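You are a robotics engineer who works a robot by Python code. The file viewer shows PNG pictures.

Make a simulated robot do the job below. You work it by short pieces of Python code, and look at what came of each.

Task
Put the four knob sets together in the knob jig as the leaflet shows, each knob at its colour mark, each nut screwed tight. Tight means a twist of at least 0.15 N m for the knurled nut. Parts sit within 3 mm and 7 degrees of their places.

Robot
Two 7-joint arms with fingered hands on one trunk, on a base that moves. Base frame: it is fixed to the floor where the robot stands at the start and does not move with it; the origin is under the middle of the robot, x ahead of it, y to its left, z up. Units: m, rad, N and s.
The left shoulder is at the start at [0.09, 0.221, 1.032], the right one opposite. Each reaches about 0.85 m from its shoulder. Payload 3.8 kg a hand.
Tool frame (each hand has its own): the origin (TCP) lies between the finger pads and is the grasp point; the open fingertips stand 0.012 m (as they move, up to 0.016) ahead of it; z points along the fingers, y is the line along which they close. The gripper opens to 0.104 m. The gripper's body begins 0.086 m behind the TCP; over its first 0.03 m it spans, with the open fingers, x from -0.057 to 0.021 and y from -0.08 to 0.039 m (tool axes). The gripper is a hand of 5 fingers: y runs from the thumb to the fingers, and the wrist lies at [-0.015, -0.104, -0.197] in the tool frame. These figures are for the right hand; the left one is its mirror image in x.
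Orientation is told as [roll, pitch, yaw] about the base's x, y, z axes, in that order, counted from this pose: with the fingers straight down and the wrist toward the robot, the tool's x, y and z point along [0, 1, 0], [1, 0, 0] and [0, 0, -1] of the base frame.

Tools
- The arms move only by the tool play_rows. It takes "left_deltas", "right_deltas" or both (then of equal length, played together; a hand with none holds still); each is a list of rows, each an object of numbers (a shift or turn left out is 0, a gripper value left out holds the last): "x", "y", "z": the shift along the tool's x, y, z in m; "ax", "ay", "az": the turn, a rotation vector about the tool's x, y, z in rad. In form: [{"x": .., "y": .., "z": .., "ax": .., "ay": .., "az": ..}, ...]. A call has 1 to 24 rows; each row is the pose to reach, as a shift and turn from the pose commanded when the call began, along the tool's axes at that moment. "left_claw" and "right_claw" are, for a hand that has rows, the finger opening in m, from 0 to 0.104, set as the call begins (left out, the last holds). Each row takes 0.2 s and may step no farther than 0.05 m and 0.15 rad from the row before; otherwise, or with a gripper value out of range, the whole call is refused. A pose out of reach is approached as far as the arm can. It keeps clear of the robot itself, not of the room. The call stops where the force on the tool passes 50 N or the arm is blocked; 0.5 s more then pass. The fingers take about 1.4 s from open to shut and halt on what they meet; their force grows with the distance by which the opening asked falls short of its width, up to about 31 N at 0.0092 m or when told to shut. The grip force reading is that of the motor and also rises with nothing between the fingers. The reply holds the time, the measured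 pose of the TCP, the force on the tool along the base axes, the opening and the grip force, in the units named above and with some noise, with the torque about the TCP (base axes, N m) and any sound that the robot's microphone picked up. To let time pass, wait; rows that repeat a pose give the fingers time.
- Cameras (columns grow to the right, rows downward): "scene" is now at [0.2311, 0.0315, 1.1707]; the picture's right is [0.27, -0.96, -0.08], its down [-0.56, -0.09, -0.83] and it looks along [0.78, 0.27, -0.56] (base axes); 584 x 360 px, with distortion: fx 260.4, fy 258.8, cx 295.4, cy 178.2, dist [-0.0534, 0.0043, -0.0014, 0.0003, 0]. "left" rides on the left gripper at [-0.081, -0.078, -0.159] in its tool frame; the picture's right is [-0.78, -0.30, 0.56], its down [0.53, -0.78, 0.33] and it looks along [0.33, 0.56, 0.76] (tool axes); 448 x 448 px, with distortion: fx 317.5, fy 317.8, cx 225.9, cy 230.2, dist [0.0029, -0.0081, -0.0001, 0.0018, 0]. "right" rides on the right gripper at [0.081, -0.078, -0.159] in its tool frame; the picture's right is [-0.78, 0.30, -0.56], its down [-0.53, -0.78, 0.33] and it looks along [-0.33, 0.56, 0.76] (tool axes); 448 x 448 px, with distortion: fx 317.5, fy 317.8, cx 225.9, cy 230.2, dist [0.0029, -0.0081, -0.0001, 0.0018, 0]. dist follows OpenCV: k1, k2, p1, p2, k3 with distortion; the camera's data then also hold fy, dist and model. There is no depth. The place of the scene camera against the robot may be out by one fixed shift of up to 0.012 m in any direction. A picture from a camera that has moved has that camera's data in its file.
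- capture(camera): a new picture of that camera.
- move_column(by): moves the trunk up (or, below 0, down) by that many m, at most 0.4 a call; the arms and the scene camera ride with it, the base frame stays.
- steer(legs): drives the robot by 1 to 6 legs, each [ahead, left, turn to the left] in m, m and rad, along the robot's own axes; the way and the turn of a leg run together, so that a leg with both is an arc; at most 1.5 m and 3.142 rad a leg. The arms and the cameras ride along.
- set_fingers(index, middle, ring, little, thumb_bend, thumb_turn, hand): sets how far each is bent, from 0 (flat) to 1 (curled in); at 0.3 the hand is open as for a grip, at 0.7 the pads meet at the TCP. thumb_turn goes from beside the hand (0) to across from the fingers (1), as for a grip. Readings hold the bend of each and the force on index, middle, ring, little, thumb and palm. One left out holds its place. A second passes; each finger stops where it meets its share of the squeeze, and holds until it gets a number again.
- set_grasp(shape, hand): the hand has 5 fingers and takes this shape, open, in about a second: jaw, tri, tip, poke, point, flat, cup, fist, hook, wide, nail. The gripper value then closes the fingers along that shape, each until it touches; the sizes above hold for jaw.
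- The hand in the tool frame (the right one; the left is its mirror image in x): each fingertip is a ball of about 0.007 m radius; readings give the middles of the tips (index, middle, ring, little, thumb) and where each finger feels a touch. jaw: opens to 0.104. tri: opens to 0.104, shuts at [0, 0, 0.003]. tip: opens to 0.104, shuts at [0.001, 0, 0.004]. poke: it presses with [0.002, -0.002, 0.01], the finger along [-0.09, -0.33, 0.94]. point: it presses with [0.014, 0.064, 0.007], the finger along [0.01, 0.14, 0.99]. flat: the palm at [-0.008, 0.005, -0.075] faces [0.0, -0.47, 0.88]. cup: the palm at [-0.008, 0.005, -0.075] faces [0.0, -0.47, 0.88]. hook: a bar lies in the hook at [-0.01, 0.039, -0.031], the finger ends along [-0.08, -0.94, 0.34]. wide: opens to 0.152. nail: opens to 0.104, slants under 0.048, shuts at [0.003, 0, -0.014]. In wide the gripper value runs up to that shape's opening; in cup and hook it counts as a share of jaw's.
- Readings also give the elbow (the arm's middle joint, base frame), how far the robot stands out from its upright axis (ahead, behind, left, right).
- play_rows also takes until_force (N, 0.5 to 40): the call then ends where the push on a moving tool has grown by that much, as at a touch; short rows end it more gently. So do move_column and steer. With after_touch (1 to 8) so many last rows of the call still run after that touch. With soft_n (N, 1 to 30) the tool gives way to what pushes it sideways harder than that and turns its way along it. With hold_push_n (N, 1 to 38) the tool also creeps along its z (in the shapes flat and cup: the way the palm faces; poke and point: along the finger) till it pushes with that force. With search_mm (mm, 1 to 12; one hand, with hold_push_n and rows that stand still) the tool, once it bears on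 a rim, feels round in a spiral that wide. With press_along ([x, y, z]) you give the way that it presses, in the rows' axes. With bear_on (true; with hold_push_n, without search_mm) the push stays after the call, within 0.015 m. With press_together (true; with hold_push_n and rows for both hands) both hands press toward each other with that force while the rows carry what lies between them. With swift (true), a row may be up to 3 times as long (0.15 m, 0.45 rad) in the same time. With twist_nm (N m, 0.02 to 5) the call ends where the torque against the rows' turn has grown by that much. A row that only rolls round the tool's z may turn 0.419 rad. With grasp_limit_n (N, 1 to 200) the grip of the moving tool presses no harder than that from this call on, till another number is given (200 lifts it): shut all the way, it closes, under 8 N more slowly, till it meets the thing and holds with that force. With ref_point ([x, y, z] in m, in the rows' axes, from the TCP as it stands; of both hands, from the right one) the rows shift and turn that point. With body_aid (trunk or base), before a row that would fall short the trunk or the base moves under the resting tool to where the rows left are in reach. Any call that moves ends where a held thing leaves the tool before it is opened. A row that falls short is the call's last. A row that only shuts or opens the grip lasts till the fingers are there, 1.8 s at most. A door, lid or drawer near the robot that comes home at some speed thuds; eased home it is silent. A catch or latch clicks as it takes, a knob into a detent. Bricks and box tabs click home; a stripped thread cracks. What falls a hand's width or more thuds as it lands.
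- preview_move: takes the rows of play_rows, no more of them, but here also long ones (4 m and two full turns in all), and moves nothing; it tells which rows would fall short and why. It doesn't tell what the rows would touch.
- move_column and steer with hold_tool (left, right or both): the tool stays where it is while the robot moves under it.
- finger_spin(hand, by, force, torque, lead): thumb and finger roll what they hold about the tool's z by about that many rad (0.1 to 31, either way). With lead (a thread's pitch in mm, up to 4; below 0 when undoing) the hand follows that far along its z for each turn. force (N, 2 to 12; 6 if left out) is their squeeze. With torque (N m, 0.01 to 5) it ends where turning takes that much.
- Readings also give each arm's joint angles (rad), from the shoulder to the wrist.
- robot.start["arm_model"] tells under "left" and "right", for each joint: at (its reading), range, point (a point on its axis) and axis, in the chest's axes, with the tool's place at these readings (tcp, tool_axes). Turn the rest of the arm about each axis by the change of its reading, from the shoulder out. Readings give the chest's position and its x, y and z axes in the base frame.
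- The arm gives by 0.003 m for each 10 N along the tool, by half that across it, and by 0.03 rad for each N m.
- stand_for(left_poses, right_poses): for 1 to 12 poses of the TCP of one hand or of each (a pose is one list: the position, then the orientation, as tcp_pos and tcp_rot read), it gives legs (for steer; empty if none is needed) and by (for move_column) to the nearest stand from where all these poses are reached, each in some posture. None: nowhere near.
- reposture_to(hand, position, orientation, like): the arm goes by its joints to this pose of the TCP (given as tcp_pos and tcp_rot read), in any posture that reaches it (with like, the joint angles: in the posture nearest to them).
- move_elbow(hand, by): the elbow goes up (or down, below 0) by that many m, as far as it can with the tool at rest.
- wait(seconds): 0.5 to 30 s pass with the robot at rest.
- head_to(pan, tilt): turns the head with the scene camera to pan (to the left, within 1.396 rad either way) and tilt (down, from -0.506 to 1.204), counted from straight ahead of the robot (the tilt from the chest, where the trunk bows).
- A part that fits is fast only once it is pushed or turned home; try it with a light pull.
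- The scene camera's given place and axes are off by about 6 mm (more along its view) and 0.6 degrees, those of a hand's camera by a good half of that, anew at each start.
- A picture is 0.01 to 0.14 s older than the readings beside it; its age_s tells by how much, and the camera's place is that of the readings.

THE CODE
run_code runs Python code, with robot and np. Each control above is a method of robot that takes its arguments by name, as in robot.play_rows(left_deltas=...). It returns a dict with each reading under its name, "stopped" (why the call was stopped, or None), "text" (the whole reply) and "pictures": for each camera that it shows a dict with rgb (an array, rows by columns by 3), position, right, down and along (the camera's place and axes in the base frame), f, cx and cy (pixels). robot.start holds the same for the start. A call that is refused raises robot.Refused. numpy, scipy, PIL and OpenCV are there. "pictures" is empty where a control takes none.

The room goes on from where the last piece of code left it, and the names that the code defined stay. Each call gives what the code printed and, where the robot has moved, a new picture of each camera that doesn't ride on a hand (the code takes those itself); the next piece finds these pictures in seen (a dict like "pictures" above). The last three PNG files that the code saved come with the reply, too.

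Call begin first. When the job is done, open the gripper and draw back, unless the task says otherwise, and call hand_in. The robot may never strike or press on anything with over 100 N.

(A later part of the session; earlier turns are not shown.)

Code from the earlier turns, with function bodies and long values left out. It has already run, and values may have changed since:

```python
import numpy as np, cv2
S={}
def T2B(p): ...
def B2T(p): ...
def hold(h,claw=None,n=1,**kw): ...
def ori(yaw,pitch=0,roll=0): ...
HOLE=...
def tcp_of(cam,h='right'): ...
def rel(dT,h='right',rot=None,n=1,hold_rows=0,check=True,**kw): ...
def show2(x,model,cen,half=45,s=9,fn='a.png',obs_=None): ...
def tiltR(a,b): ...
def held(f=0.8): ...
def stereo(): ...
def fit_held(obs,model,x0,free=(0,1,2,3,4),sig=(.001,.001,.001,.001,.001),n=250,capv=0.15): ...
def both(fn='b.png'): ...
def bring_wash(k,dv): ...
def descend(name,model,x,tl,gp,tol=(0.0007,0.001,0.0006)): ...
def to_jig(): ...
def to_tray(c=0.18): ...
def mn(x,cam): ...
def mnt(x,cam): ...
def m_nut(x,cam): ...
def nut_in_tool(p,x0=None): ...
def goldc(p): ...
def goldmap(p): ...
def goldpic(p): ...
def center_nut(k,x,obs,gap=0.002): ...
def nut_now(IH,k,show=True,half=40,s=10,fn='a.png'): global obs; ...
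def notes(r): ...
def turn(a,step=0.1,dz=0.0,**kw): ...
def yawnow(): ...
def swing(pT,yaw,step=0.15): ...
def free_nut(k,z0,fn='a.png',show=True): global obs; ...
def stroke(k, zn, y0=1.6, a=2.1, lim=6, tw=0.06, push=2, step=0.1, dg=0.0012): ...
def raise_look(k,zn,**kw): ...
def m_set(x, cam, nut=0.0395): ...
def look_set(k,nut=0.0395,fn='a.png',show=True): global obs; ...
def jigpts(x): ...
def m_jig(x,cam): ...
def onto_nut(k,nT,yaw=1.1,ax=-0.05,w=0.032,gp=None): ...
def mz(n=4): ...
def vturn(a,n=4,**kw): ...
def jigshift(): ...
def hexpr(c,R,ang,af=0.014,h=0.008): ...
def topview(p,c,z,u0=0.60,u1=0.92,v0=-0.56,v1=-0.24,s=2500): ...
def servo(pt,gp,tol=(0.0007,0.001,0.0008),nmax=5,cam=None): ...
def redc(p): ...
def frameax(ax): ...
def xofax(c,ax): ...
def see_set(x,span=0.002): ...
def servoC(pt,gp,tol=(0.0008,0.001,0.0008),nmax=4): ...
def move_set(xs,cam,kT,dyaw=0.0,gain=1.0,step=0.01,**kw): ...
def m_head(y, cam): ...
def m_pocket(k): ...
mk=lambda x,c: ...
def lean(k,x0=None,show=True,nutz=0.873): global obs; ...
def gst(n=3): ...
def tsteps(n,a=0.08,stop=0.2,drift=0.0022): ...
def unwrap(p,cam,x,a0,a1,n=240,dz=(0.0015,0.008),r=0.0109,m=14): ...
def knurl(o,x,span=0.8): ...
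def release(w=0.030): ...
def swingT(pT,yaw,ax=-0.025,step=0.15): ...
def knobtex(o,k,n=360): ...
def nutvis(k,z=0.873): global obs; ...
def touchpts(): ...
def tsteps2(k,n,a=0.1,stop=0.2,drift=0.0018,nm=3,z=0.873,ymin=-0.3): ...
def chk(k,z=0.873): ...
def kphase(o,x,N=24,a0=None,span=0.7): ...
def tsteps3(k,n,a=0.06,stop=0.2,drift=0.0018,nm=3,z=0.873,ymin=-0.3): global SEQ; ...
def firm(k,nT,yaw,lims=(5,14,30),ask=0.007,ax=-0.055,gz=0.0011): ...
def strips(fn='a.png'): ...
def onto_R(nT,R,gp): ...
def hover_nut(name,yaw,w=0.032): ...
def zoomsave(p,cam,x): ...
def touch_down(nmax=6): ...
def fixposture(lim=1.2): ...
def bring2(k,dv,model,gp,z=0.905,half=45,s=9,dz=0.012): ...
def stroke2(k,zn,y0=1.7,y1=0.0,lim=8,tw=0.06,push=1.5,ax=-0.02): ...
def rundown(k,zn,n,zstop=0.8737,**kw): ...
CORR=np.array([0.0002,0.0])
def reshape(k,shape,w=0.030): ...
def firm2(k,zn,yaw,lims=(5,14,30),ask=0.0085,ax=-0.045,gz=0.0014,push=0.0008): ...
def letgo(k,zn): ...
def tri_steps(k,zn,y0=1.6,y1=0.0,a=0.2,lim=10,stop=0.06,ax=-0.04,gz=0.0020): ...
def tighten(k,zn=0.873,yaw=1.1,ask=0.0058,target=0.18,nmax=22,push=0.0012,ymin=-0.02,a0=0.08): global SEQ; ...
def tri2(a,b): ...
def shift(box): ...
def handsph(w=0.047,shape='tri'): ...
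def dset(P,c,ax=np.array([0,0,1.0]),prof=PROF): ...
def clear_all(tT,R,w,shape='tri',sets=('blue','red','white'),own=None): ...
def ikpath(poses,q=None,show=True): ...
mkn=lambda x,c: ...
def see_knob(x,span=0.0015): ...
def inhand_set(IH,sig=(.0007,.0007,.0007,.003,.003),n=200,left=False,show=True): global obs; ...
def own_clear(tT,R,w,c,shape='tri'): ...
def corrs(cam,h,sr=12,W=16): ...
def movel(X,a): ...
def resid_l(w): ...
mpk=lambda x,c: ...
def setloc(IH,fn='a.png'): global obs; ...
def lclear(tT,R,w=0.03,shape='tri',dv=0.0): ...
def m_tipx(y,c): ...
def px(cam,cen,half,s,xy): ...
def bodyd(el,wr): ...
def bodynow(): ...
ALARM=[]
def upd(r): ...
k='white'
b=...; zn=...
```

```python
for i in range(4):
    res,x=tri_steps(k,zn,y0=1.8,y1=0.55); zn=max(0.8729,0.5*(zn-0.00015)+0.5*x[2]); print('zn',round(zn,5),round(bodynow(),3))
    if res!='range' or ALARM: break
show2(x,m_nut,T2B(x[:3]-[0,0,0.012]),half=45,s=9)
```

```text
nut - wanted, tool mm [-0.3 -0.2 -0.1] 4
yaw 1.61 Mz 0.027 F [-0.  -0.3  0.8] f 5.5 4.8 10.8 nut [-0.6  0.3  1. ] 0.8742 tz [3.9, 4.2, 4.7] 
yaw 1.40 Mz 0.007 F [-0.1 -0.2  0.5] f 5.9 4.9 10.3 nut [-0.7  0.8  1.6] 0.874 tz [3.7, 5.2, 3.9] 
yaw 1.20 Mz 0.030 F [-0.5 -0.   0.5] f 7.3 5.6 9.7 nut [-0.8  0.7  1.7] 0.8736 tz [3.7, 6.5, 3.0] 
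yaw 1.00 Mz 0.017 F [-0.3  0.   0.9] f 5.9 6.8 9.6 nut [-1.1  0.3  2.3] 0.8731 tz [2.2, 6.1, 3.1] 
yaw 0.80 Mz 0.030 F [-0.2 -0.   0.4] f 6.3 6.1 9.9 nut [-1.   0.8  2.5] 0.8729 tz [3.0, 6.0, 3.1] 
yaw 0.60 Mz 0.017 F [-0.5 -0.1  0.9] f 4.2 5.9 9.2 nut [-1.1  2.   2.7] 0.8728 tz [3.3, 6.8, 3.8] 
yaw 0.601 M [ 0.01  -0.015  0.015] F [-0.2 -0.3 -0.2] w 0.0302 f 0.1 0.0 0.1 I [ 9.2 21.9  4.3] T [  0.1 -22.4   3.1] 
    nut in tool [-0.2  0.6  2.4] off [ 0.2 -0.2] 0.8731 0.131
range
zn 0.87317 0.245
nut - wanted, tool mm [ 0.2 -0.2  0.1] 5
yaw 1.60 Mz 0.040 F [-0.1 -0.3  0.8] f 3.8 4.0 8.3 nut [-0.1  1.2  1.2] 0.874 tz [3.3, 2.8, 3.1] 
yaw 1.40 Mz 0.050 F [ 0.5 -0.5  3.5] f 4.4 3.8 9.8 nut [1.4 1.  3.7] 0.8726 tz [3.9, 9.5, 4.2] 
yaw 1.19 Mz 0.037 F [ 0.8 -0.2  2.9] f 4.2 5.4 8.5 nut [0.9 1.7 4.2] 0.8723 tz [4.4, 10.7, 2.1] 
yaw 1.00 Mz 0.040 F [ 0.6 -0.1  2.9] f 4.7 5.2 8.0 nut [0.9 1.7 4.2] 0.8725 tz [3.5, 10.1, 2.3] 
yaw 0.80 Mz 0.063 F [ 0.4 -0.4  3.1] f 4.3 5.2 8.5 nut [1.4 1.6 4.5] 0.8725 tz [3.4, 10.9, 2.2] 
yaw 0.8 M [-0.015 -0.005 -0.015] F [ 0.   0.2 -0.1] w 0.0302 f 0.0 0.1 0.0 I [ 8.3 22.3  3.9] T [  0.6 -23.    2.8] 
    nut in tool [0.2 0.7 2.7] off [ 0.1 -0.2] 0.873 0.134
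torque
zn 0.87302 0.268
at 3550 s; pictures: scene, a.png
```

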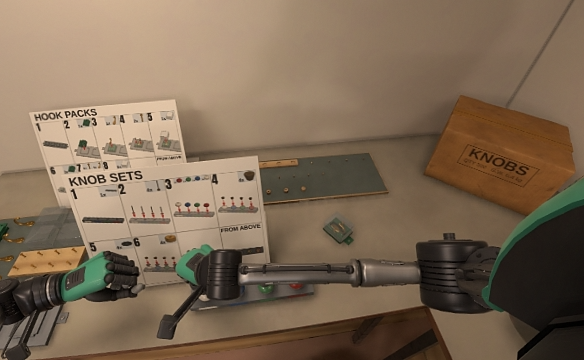

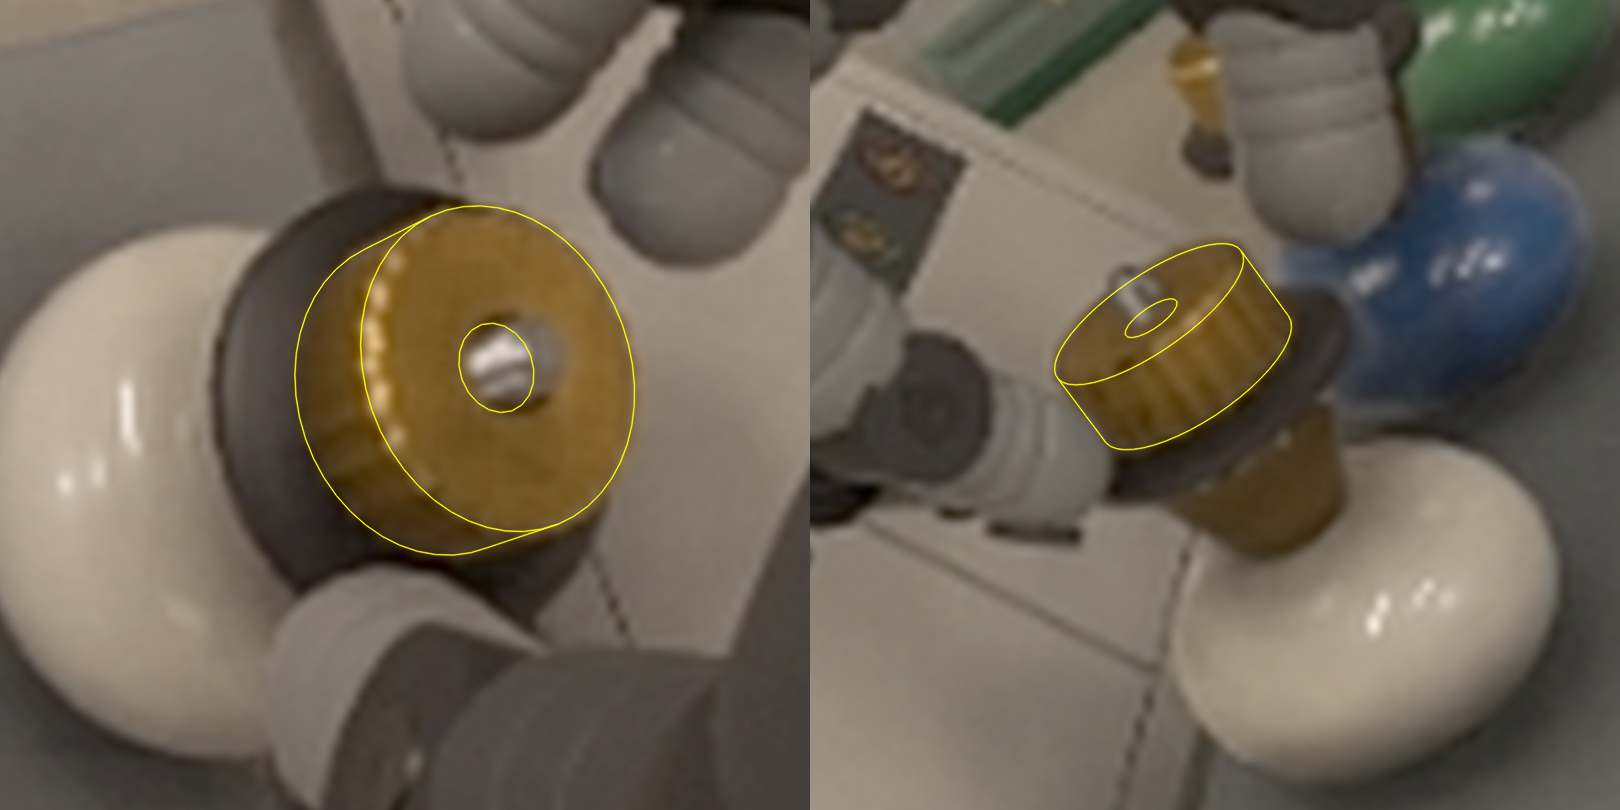

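```python
print(lclear(np.r_[HOLE['white'][:2],0.93],ori(0.9),0.104,'tip',0.015),clear_all(np.r_[HOLE['white'][:2],0.93],ori(0.9),0.104,'tip',['blue']))
import dis,io
def mini(f):
    s=io.StringIO(); cur=None; out=[]
    for ins in dis.get_instructions(f):
        if ins.opname in('LOAD_GLOBAL','LOAD_CONST','LOAD_ATTR','LOAD_METHOD','LOAD_FAST','STORE_FAST','BINARY_OP','COMPARE_OP','KW_NAMES','RETURN_VALUE','RETURN_CONST','LOAD_FAST_LOAD_FAST','LOAD_DEREF','FOR_ITER','UNARY_NEGATIVE'):
            ln=ins.positions.lineno if hasattr(ins,'positions') and ins.positions else None
            if ln!=cur: out.append('\n'); cur=ln
            out.append(('=' if ins.opname=='STORE_FAST' else '')+(ins.argrepr.replace('NULL + ','').replace('NULL|self + ','') or ins.opname)+' ')
    print(''.join(out))
mini(firm2); mini(onto_nut)
```

```text
(39, 208) {'blue': 53.0, 'leaf': 57.9, 'jig': 97.3, 'table': 118.5}

np r_ HOLE k None 2 CORR + zn =nT 
tpos + NULL 2 zn 0.012 + bool(<) swingT + NULL np r_ nT None 2 nT 2 0.0025 + yaw, ax ('ax',) 
onto_nut + NULL k, nT yaw, ax 0.03 np array + NULL|self -0.0002 -0.0001 gz ('yaw', 'ax', 'w', 'gp') 
lims to L8 =lim 
hold + NULL 'right' lim, lims 0 bool(==) ask None lim, lims 0 bool(==) 3 1 lim ('n', 'grasp_limit_n') =r nutvis + NULL k, zn =sc 
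abs + NULL ih 0 0.0016 bool(>) r 'stopped' print + NULL 'open' ih, r 'stopped' hold + NULL 'right' 0.03 1 200 ('n', 'grasp_limit_n') False 
push rel + NULL 0 0 push UNARY_NEGATIVE 2 ('n',) 
chk + NULL k, zn True 

gp GT gp =gp oritilt + NULL yaw, ax 0 =R T2B + NULL nT =nt 
hold + NULL 'right' w 200 ('grasp_limit_n',) 
tpos + NULL 2 nT 2 0.012 + bool(>) 
go + NULL 'right' nt 0 0 max + NULL 0.03 tpos + NULL 2 nT 2 - + R, gp @ - R 0.02 ('step',) go + NULL 'right' nt (0, 0, 0.016) + R, gp @ - R 0.01 ('step',) 
pose + NULL 'right' play + NULL 'right' interp + NULL p0, Ra nt (0, 0, 0.001) + R, gp @ - R 0.002 ('step',) 
range + NULL 8 to L13 =i 
shot + NULL 0.5 ('w',) =p loc + NULL p False ('verbose',) =c tcp_of + NULL c Rr T nt, t - @ gp - =e 
np abs + NULL|self e (0.00035, 0.0007, 0.0004) < all + NULL|self 
i 7 bool(==) 
toolrel + NULL e np linalg norm + NULL|self e 0.003 bool(>) 1 0.7 * np linalg norm + NULL|self e 0.003 bool(>) 6 2 3 ('n', 'until_force') =r 
r 'stopped' Exception + NULL 'touch' 
print + NULL 'nut - wanted, tool mm' np round + NULL|self 1000 * 1 None
at 3550 s; pictures: none, as the robot has not moved
```

```python
def tq(n):
    M=[];F=[];f=[];T=[];tp=[]
    for i in range(n):
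        upd(robot.wait(seconds=0.5)); M.append(S['right_moment']); F.append(S['right_mean force']); f.append(S['right_finger forces']); T.append(S['right_fingertips'])
        t=touchpts(); tp.append([t[j] if t[j] else [np.nan]*3 for j in (0,4)])
    M=np.array(M); 
    import warnings
    with warnings.catch_warnings():
        warnings.simplefilter('ignore'); tpm=np.nanmean(np.array(tp,float),0)
    return dict(m=M[:,2].mean(),M=M,F=np.mean(F,0),f=np.mean(f,0)[[0,4]],fl=np.array(f[-1])[[0,4]],T=np.mean(T,0)[[0,4]]*1000,tp=tpm*1000,w=S['right_width'])
def pq(d,ih=None,x=None,tag=''):
    print(tag,'yaw %.3f Mz %.3f(n%d)'%(yawnow(),d['m'],len(d['M'])),'Mxy',np.round(d['M'][:,:2].mean(0),2),'F',np.round(d['F'],1),'f',np.round(d['f'],1),'I',np.round(d['T'][0],1),'T',np.round(d['T'][1],1),'tI',np.round(d['tp'][0],1),'tT',np.round(d['tp'][1],1),
          *(['nut',np.round(ih*1000,1),np.round((x[:2]-HOLE[k][:2])*1000,1),round(x[2],4)] if ih is not None else []))
reshape(k,'tip'); print(bodynow(),ALARM)
d=tq(16); pq(d,tag='zero'); print(d['M'].std(0))
nT=np.r_[HOLE[k][:2]+CORR,0.873]
onto_nut(k,nT,yaw=1.35,ax=-0.045,w=0.030,gp=np.array([-0.0002,-0.0001,0.0014]))
d=tq(2); x,ih,sc=nutvis(k); pq(d,ih,x,'open')
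hold('right',0.005,n=3,grasp_limit_n=5); d=tq(3); x,ih,sc=nutvis(k); pq(d,ih,x,'5N')
show2(x,m_nut,T2B(x[:3]-[0,0,0.006]),half=45,s=9)
```

```text
0.2850030149460583 []
zero yaw 0.906 Mz 0.005(n16) Mxy [-0.  0.] F [-0. -0. -0.] f [0. 0.] I [-0.5 22.   2.9] T [ -0.6 -23.7   3.2] tI [nan nan nan] tT [nan nan nan]
[0.018  0.0169 0.0162]
nut - wanted, tool mm [ 0.3 -0.3 -0.1] 2
open yaw 1.348 Mz -0.005(n2) Mxy [-0.02 -0.01] F [-0.   0.4 -0.3] f [0. 0.] I [-0.5 22.   2.9] T [ -0.6 -23.7   3.2] tI [nan nan nan] tT [nan nan nan] nut [ 0.2 -0.5  1.3] [ 0.1 -0.2] 0.873
5N yaw 1.348 Mz 0.013(n3) Mxy [-0.01 -0.  ] F [-0.2 -0.1  0.6] f [5.2 5.4] I [ 0.5 15.3  3.2] T [  0.  -17.6   2.9] tI [-0.3 11.   4. ] tT [  1.3 -11.3   3.2] nut [-0.2 -0.   2. ] [0.4 0.3] 0.8726
at 3575 s; pictures: scene, a.png
```

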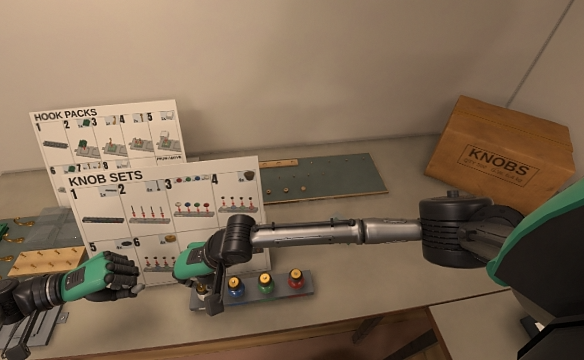

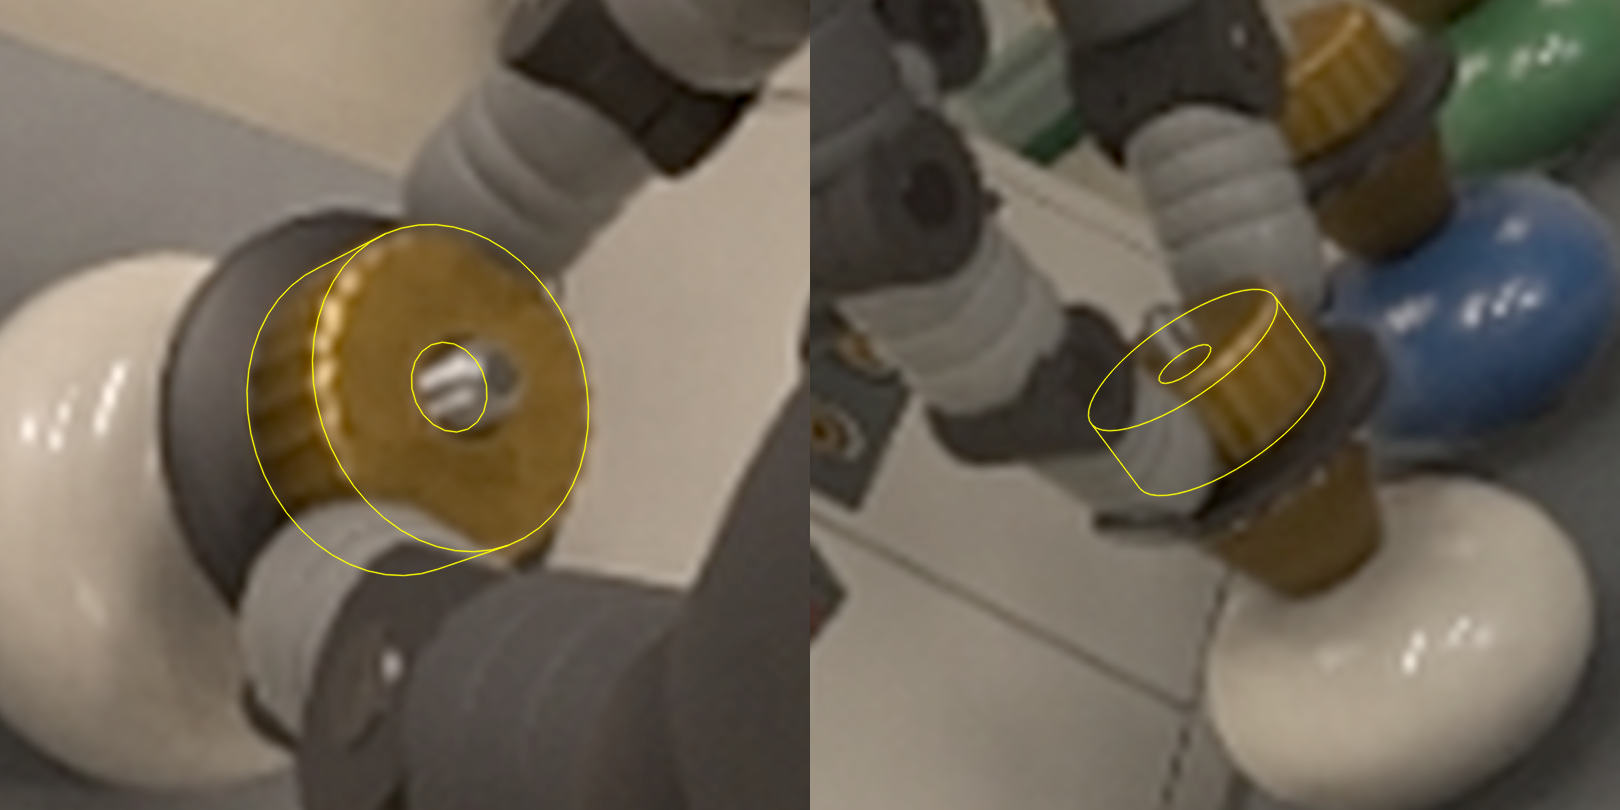

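```python
for i in range(4):
    rel([0,0,-0.0005],n=2); d=tq(4); x,ih,sc=nutvis(k); pq(d,ih,x,'push%d'%i)
    if d['F'][2]>4.0: break
show2(x,m_nut,T2B(x[:3]-[0,0,0.006]),half=36,s=12)
```

```text
push0 yaw 1.348 Mz 0.015(n4) Mxy [-0.02 -0.01] F [-0.2 -0.1  0.6] f [5.2 5.3] I [ 0.5 15.3  3.2] T [  0.  -17.6   2.9] tI [ 0.  11.1  3.7] tT [  0.7 -11.2   3.2] nut [-0.1 -0.1  1.8] [0.4 0.2] 0.8727
push1 yaw 1.348 Mz 0.030(n4) Mxy [-0.  0.] F [ 0.7 -0.1  2.8] f [5.1 5.7] I [ 0.5 15.3  3.2] T [  0.  -17.6   2.9] tI [-1.3 11.   3.6] tT [ -0.  -11.2   4.4] nut [-0.2 -0.2  1.2] [-0.3  0.2] 0.8728
push2 yaw 1.348 Mz 0.033(n4) Mxy [-0.  0.] F [ 0.7 -0.1  2.5] f [5.1 5.7] I [ 0.5 15.3  3.2] T [  0.  -17.6   2.9] tI [-0.8 11.   3.8] tT [ -0.2 -11.2   3.8] nut [-0.3 -0.1  1.2] [-0.2  0.2] 0.8727
push3 yaw 1.349 Mz 0.033(n4) Mxy [-0.02 -0.01] F [ 1.  -0.2  3.3] f [5.4 6.1] I [ 0.5 15.3  3.2] T [  0.7 -16.2   2.3] tI [-1.3 11.   3.8] tT [  1.4 -12.1   3.7] nut [-0.1 -0.1  1.3] [-0.1  0.2] 0.8728
at 3587 s; pictures: scene, a.png
```

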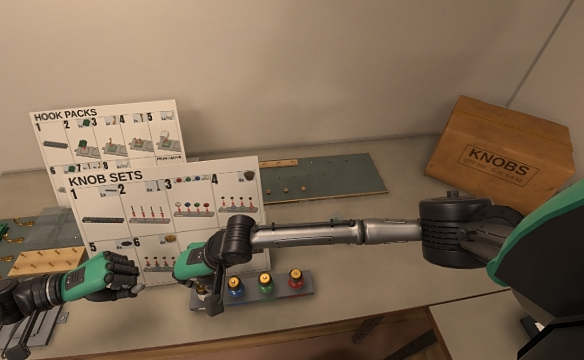

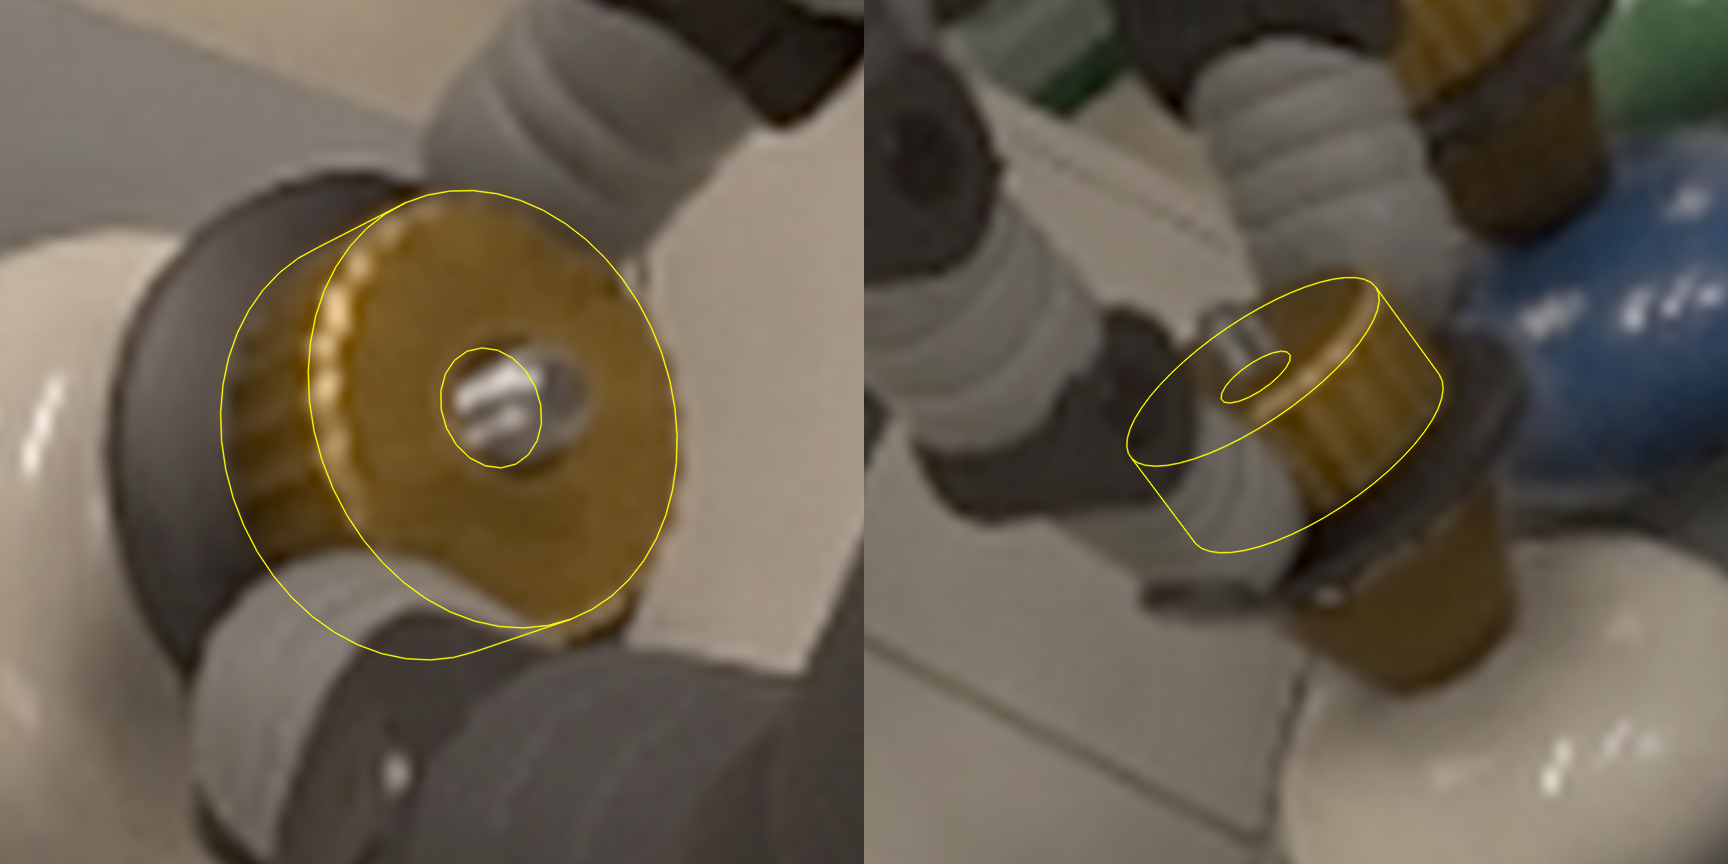

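```python
for lim in (14,22,31):
    r=hold('right',None,n=2,grasp_limit_n=lim); d=tq(3); x,ih,sc=nutvis(k); pq(d,ih,x,'lim%d'%lim); print('   w',d['w'],r['stopped'])
    if abs(ih[0])>0.0016: break
show2(x,m_nut,T2B(x[:3]-[0,0,0.006]),half=36,s=12)
```

```text
lim14 yaw 1.348 Mz 0.023(n3) Mxy [-0.04 -0.01] F [-0.1 -0.2  2.9] f [13.4 14.5] I [-0.1 14.3  4.4] T [  0.1 -15.8   3.3] tI [-1.3  9.9  4.4] tT [ -0.4 -12.2   4.3] nut [-1.3 -0.3  1. ] [0.2 0. ] 0.8728
   w 0.0165 None
lim22 yaw 1.350 Mz -0.033(n3) Mxy [-0.04  0.01] F [-2.   0.4  8. ] f [0.2 7.6] I [1.1 9.1 3.8] T [ 0.7 -8.   2. ] tI [nan nan nan] tT [-1.7 -7.8  9.1] nut [-4.6  1.2 -0.6] [3.2 0.4] 0.874
   w 0.0037 None
at 3593 s; pictures: scene, a.png
```

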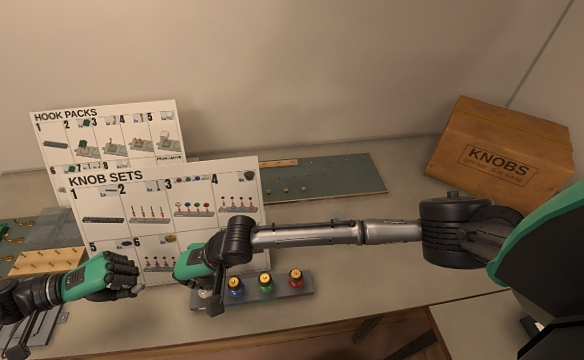

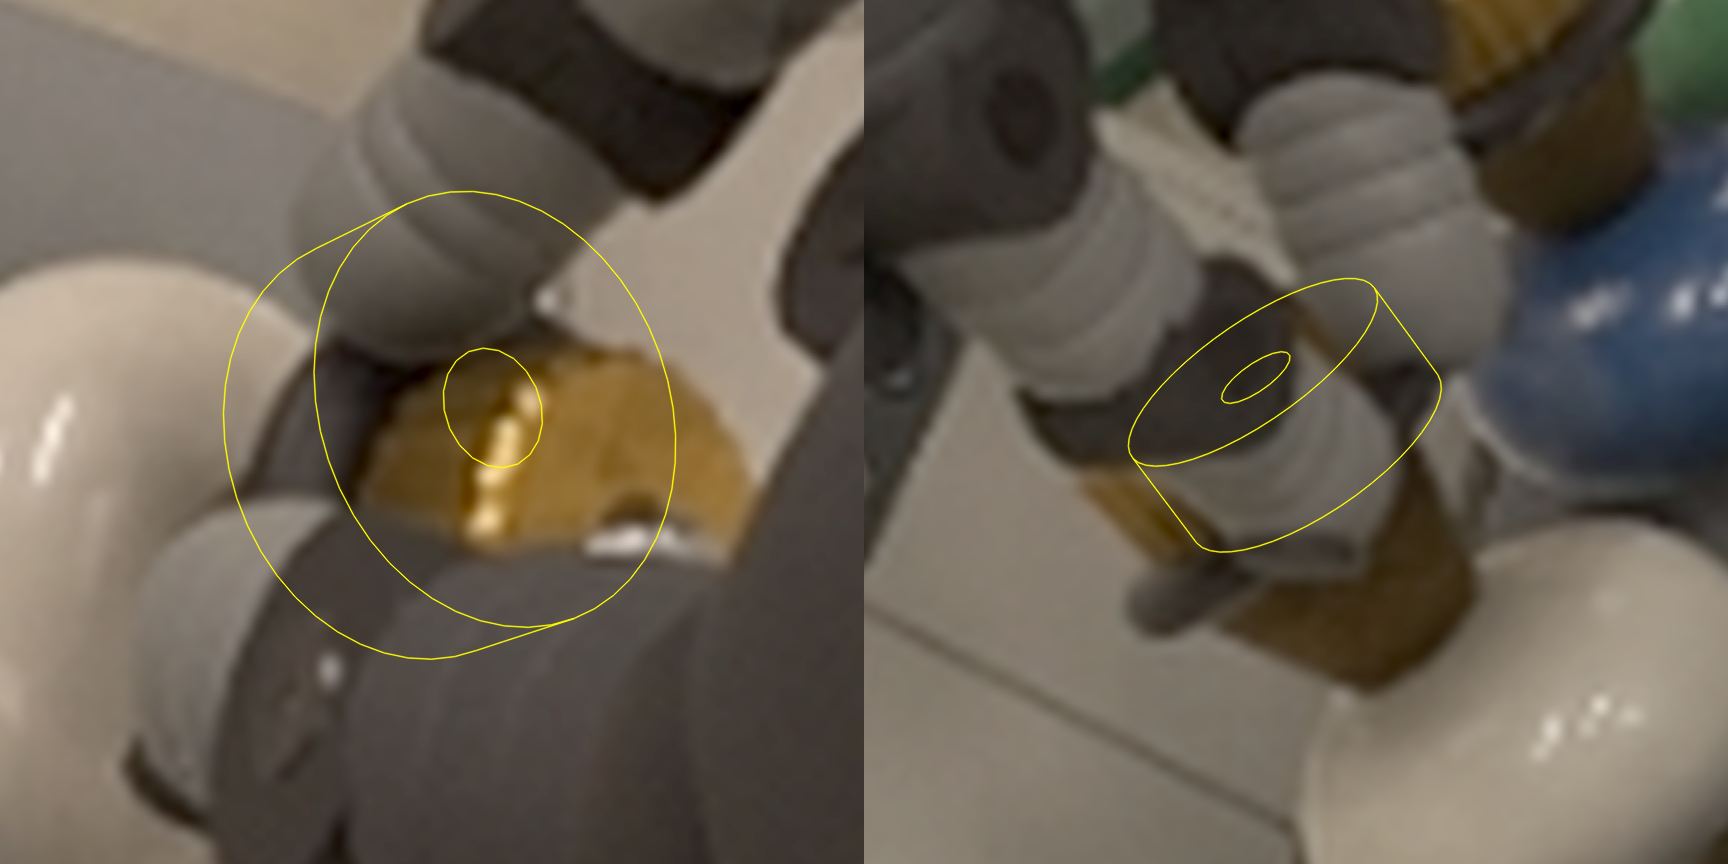

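```python
obs=stereo()
best=None
for tu in (0.15,0.22,0.28):
    a=np.array([tu,-0.04,1.0]); a/=np.linalg.norm(a); c0=np.r_[HOLE[k][:2],0.814]+a*0.021
    xs,sc=fit_held(obs,m_set,xofax(c0,a),sig=(.001,.001,.001,.003,.003),n=150,capv=0.2)
    if best is None or sc>best[1]: best=(xs,sc)
xs,sc=best; a=B2T(tiltR(xs[3]*12,xs[4]*12)[:,2]); print(xs,sc,a,'nut top',xs[:3]+a*0.0395,'head',xs[:3]-a*0.0203-HOLE[k])
t,R=tcp_of(obs[0][1]); print('nut in tool',R.T@(T2B(xs[:3]+a*0.0395)-t)*1000, 'axis in tool',R.T@T2B(a))
show2(xs,m_set,T2B(xs[:3]+a*0.02),half=64,s=7)
both()
```

```text
[ 0.7312 -0.0974  0.8351  0.006   0.0161] 0.09155972670016022 [ 0.1915 -0.0719  0.9789] nut top [ 0.7388 -0.1002  0.8738] head [ 0.0006 -0.0006 -0.0058]
nut in tool [-14.5748  -1.7595  -0.6732] axis in tool [-0.1978  0.0126 -0.9802]
at 3594 s; pictures: scene, a.png, b.png
```

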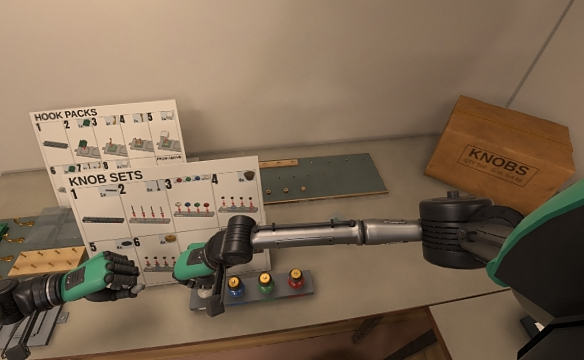

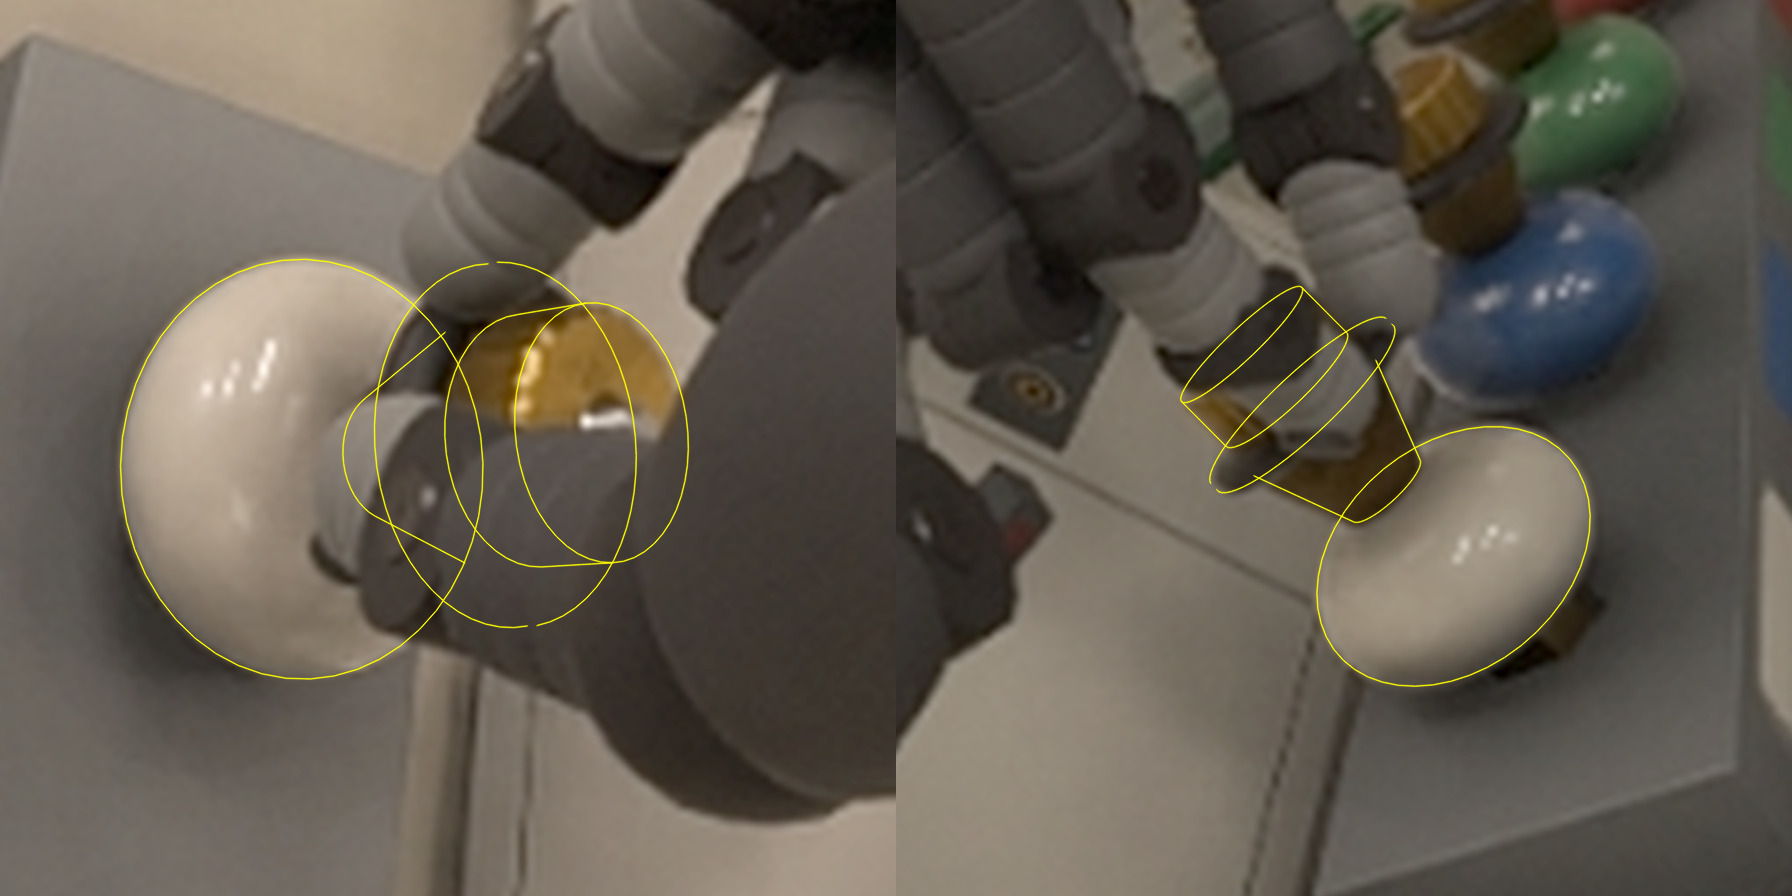

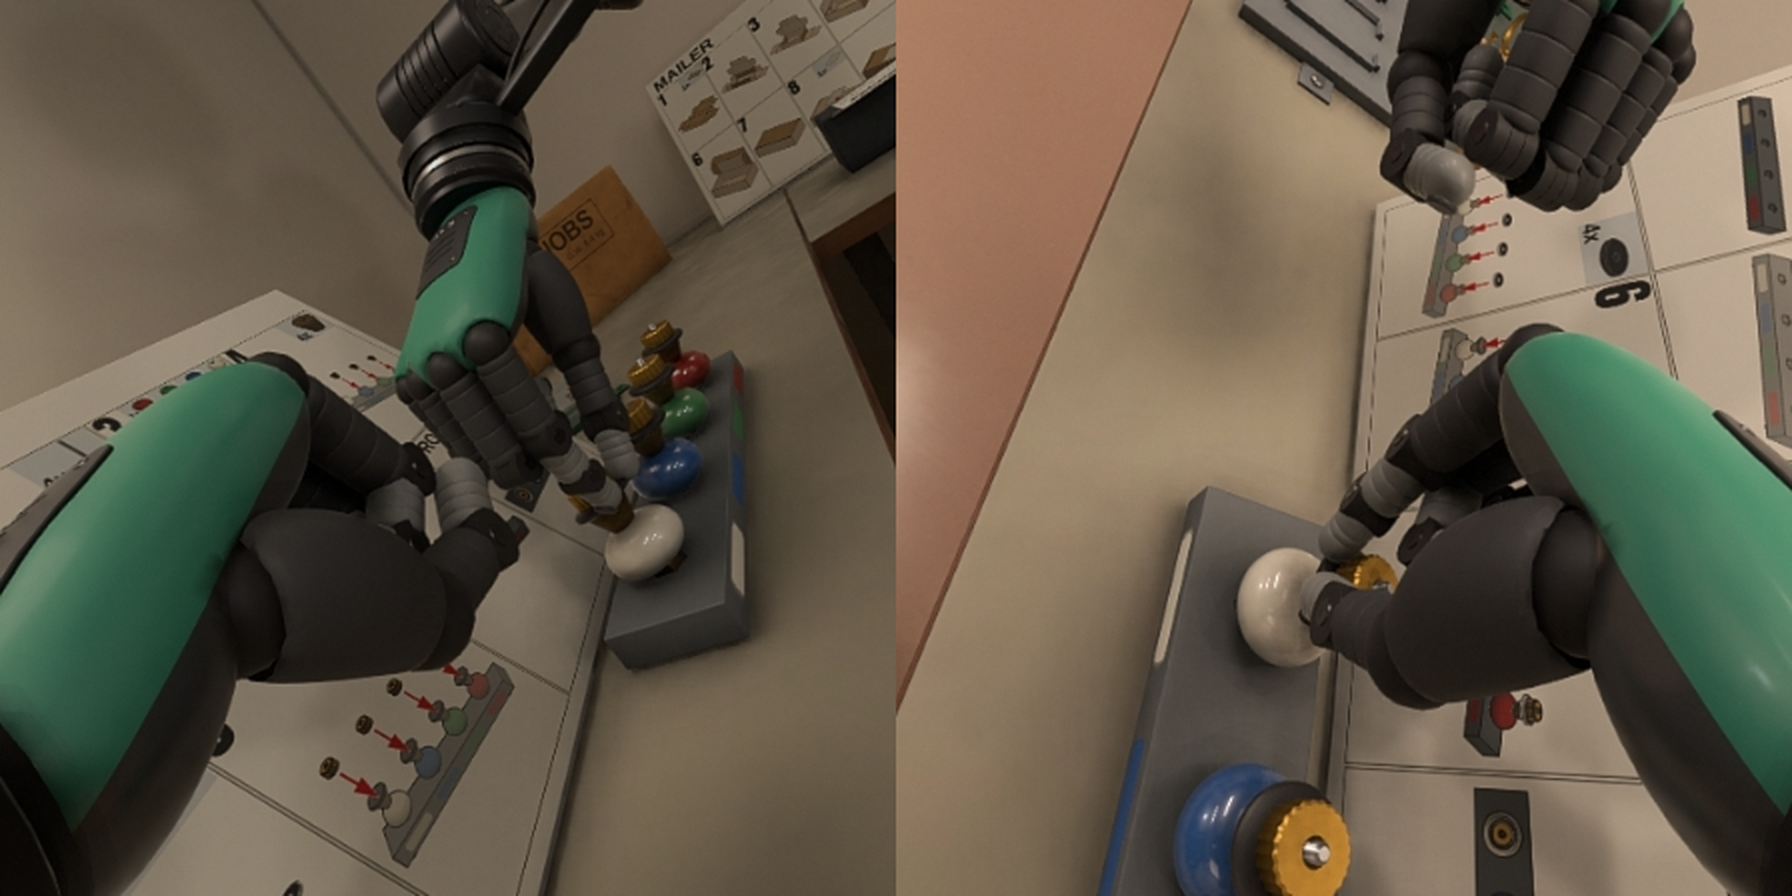

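```python
def setpose(xs,show=False):
    global obs
    obs=stereo(); best=None
    a0=B2T(tiltR(xs[3]*12,xs[4]*12)[:,2])
    for g in (1.15,1.0,0.6,0.25,0.0):
        a=np.array([a0[0]*g,a0[1]*g,1.0]); a/=np.linalg.norm(a); c0=np.r_[HOLE[k][:2],0.8137]+a*0.0203+[0,0,0.007*np.hypot(*a[:2])]
        y,sc=fit_held(obs,m_set,xofax(c0,a),sig=(.0007,.0007,.0007,.002,.002),n=60,capv=0.2)
        if best is None or sc>best[1]: best=(y,sc)
    y,sc=best; a=B2T(tiltR(y[3]*12,y[4]*12)[:,2]); t,R=tcp_of(obs[0][1]); nt=y[:3]+a*0.0395
    print('  axis',np.round(a,3),'lean %.1f'%np.degrees(np.arccos(a[2])),'nut-hole',np.round((nt-HOLE[k])*1000,1),'in tool',np.round(R.T@(T2B(nt)-t)*1000,1),'sc %.3f'%sc)
    if show: show2(y,m_set,T2B(y[:3]+a*0.02),half=64,s=7)
    return y,a,nt
for i in range(5):
    rel([0,0,0.0006],n=2); d=tq(2); pq(d,tag='up%d'%i)
    if d['F'][2]<2.0: break
xs,a,nt=setpose(xs,True)
```

```text
up0 yaw 1.350 Mz 0.030(n2) Mxy [-0.02  0.02] F [-1.3  1.8  1.1] f [3.9 4. ] I [0.6 9.4 4.3] T [ 0.9 -9.9  3.4] tI [-3.  11.2 10.3] tT [ -2.7 -10.2   7.2]
code183:10: RuntimeWarning: invalid value encountered in scalar divide
  ax=np.array(ax)/np.linalg.norm(ax); w=np.cross([0,0,1.0],ax); w*=np.arccos(ax[2])/np.linalg.norm(w); return np.r_[c,w[:2]/12]
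Traceback (most recent call last):
  File "code93", line 19, in fit_held
    y=x0.copy(); y[free]+=rng.normal(size=len(free))*np.array(sig)[:len(free)]*(k>0); c.append((sum(escore(p,cc,model(y,cc),m,capv,0.8) for p,cc,m in obs),y))
                                                                                                ~~~^^^^^^^^^^^^^^^^^^^^^^^^^^^^^^^^^^^^^^^^^^^^^^^^^^^^^^^
  File "code93", line 19, in <genexpr>
    y=x0.copy(); y[free]+=rng.normal(size=len(free))*np.array(sig)[:len(free)]*(k>0); c.append((sum(escore(p,cc,model(y,cc),m,capv,0.8) for p,cc,m in obs),y))
                                                                                                                ~~~~~^^^^^^
  File "code168", line 5, in m_set
    out+=frustum(c+z*0.026,R,0.0111,0.006,0.0138,cam)[1:]
         ~~~~~~~^^^^^^^^^^^^^^^^^^^^^^^^^^^^^^^^^^^^^
  File "code115", line 6, in frustum
    uv=proj(cam,P); hv=list(ConvexHull(uv).vertices); isb=[i>=48 for i in hv]
                            ~~~~~~~~~~^^^^
ValueError: Points cannot contain NaN
at 3596 s; pictures: scene
```

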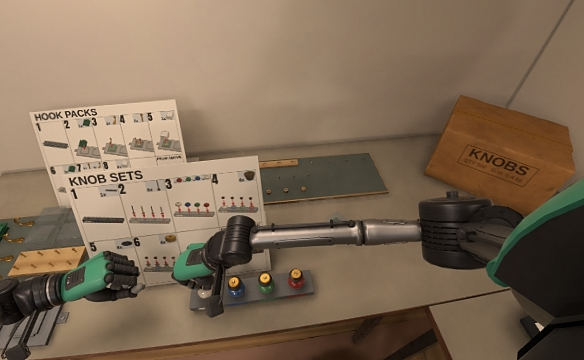

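```python
def xofax(c,ax):
    ax=np.array(ax,float)/np.linalg.norm(ax); w=np.cross([0,0,1.0],ax); n=np.linalg.norm(w)
    w=w*np.arccos(min(1,ax[2]))/n if n>1e-9 else w*0
    return np.r_[c,w[:2]/12]
xs,a,nt=setpose(xs,True); d=tq(3); pq(d)
```

```text
axis [ 0.211 -0.     0.977] lean 12.2 nut-hole [13.4 -1.2 52.6] in tool [-15.8   0.1   0.1] sc 0.089
 yaw 1.349 Mz 0.010(n3) Mxy [-0.02  0.  ] F [-1.9  2.8  1. ] f [3.9 3.1] I [ 1.6 10.2  3.6] T [ -0.2 -11.2   3.1] tI [-4.  10.9 10.8] tT [ -2.4 -10.6   7.5]
at 3598 s; pictures: scene, a.png
```

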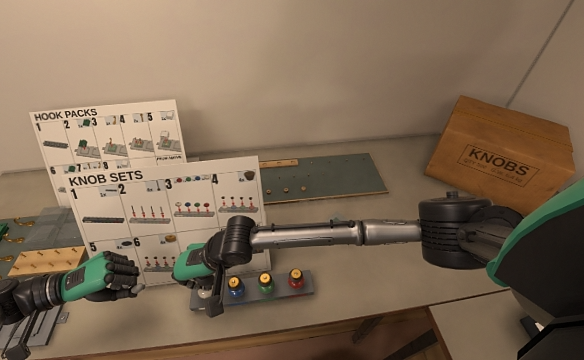

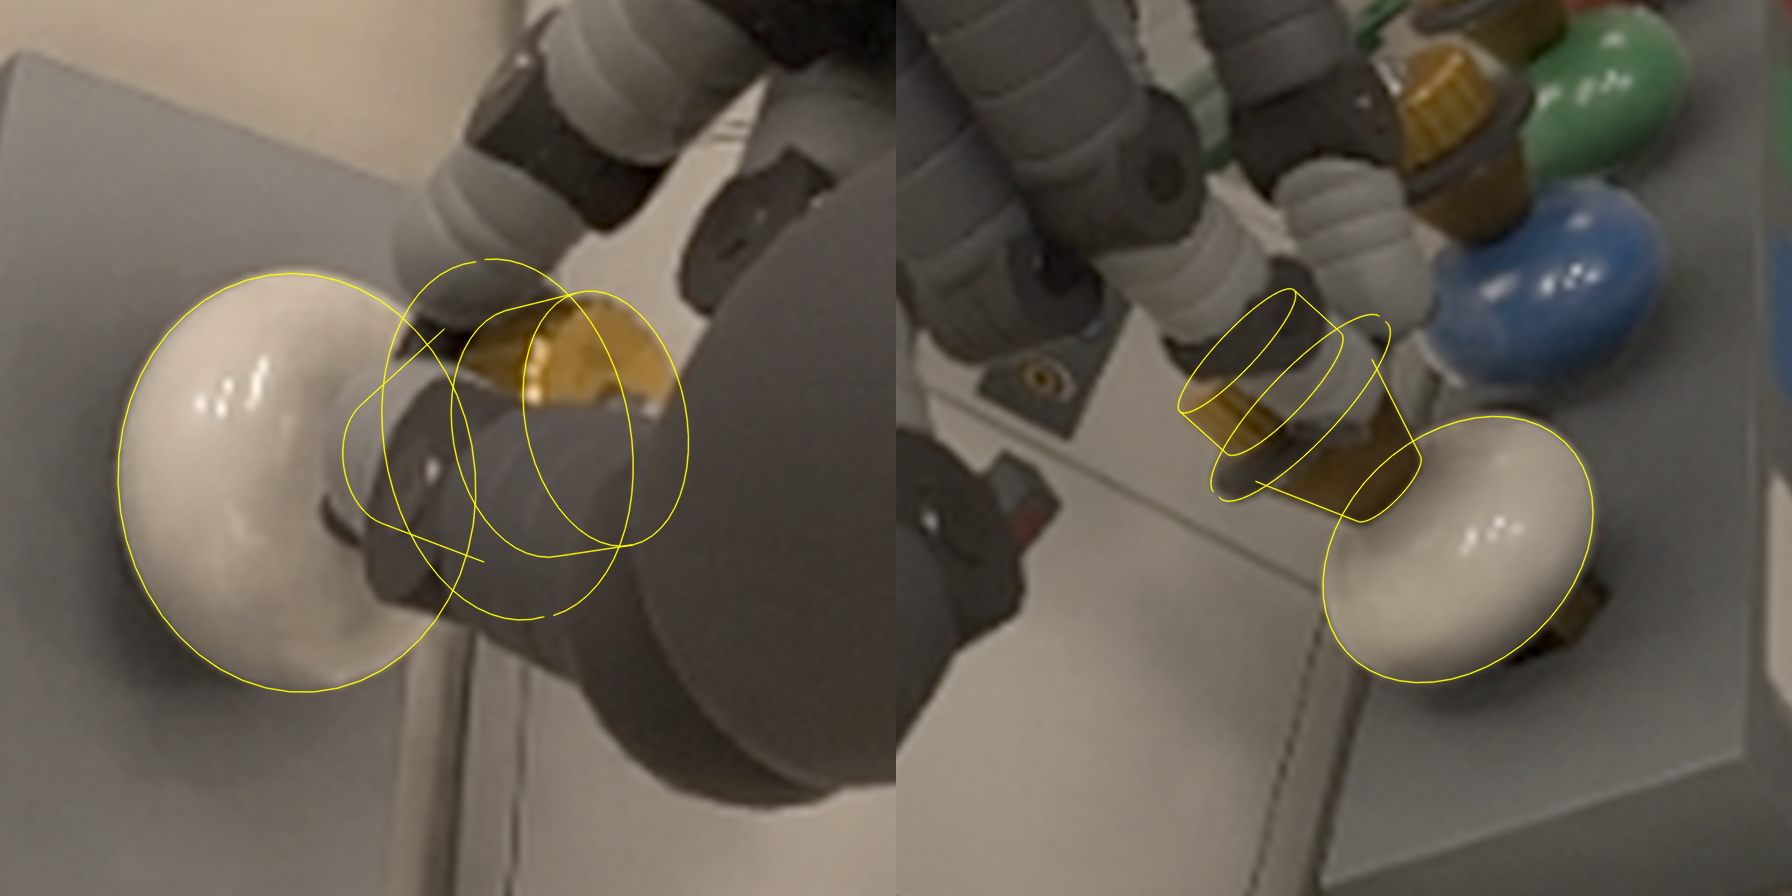

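```python
for w in (0.010,0.015,0.021,0.030):
    hold('right',w,n=1,grasp_limit_n=200); d=tq(2); pq(d,tag='w%.3f'%w); xs,a,nt=setpose(xs)
    if np.degrees(np.arccos(a[2]))>14.5: break
show2(xs,m_set,T2B(xs[:3]+a*0.02),half=64,s=7)
```

```text
w0.010 yaw 1.348 Mz 0.010(n2) Mxy [-0.    0.03] F [-1.4  0.5  0.2] f [1.9 0.8] I [ 1.2 11.2  3.9] T [  0.  -14.2   3.1] tI [-3.1 11.5  8.9] tT [ -3.7 -10.6   7.4]
  axis [ 0.219 -0.008  0.976] lean 12.6 nut-hole [13.5 -1.1 52.4] in tool [-15.5   1.4  -0.1] sc 0.098
w0.015 yaw 1.346 Mz 0.015(n2) Mxy [-0.02  0.02] F [-0.8 -0.9  1.6] f [1.2 3.1] I [ 0.8 13.9  3.1] T [  1.1 -11.1   3.4] tI [-3.9 12.1 10.3] tT [-1.4 -9.   7. ]
  axis [0.208 0.007 0.978] lean 12.0 nut-hole [12.9 -0.3 52.6] in tool [-14.7   1.9   0.1] sc 0.096
w0.021 yaw 1.346 Mz 0.010(n2) Mxy [0. 0.] F [-0.1  0.1 -0.1] f [0. 0.] I [ 0.4 18.2  3.7] T [ -0.3 -19.4   2.2] tI [nan nan nan] tT [nan nan nan]
  axis [0.213 0.016 0.977] lean 12.3 nut-hole [12.9 -0.  52.6] in tool [-14.3   2.1  -0.5] sc 0.108
w0.030 yaw 1.346 Mz 0.025(n2) Mxy [-0.03 -0.02] F [-0.1 -0.1  0.1] f [0. 0.] I [ 0.6 22.5  4.9] T [ -0.6 -22.8   2.4] tI [nan nan nan] tT [nan nan nan]
  axis [ 0.205 -0.001  0.979] lean 11.8 nut-hole [12.6 -0.8 52.7] in tool [-14.2   1.2  -0.6] sc 0.110
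at 3608 s; pictures: scene, a.png
```

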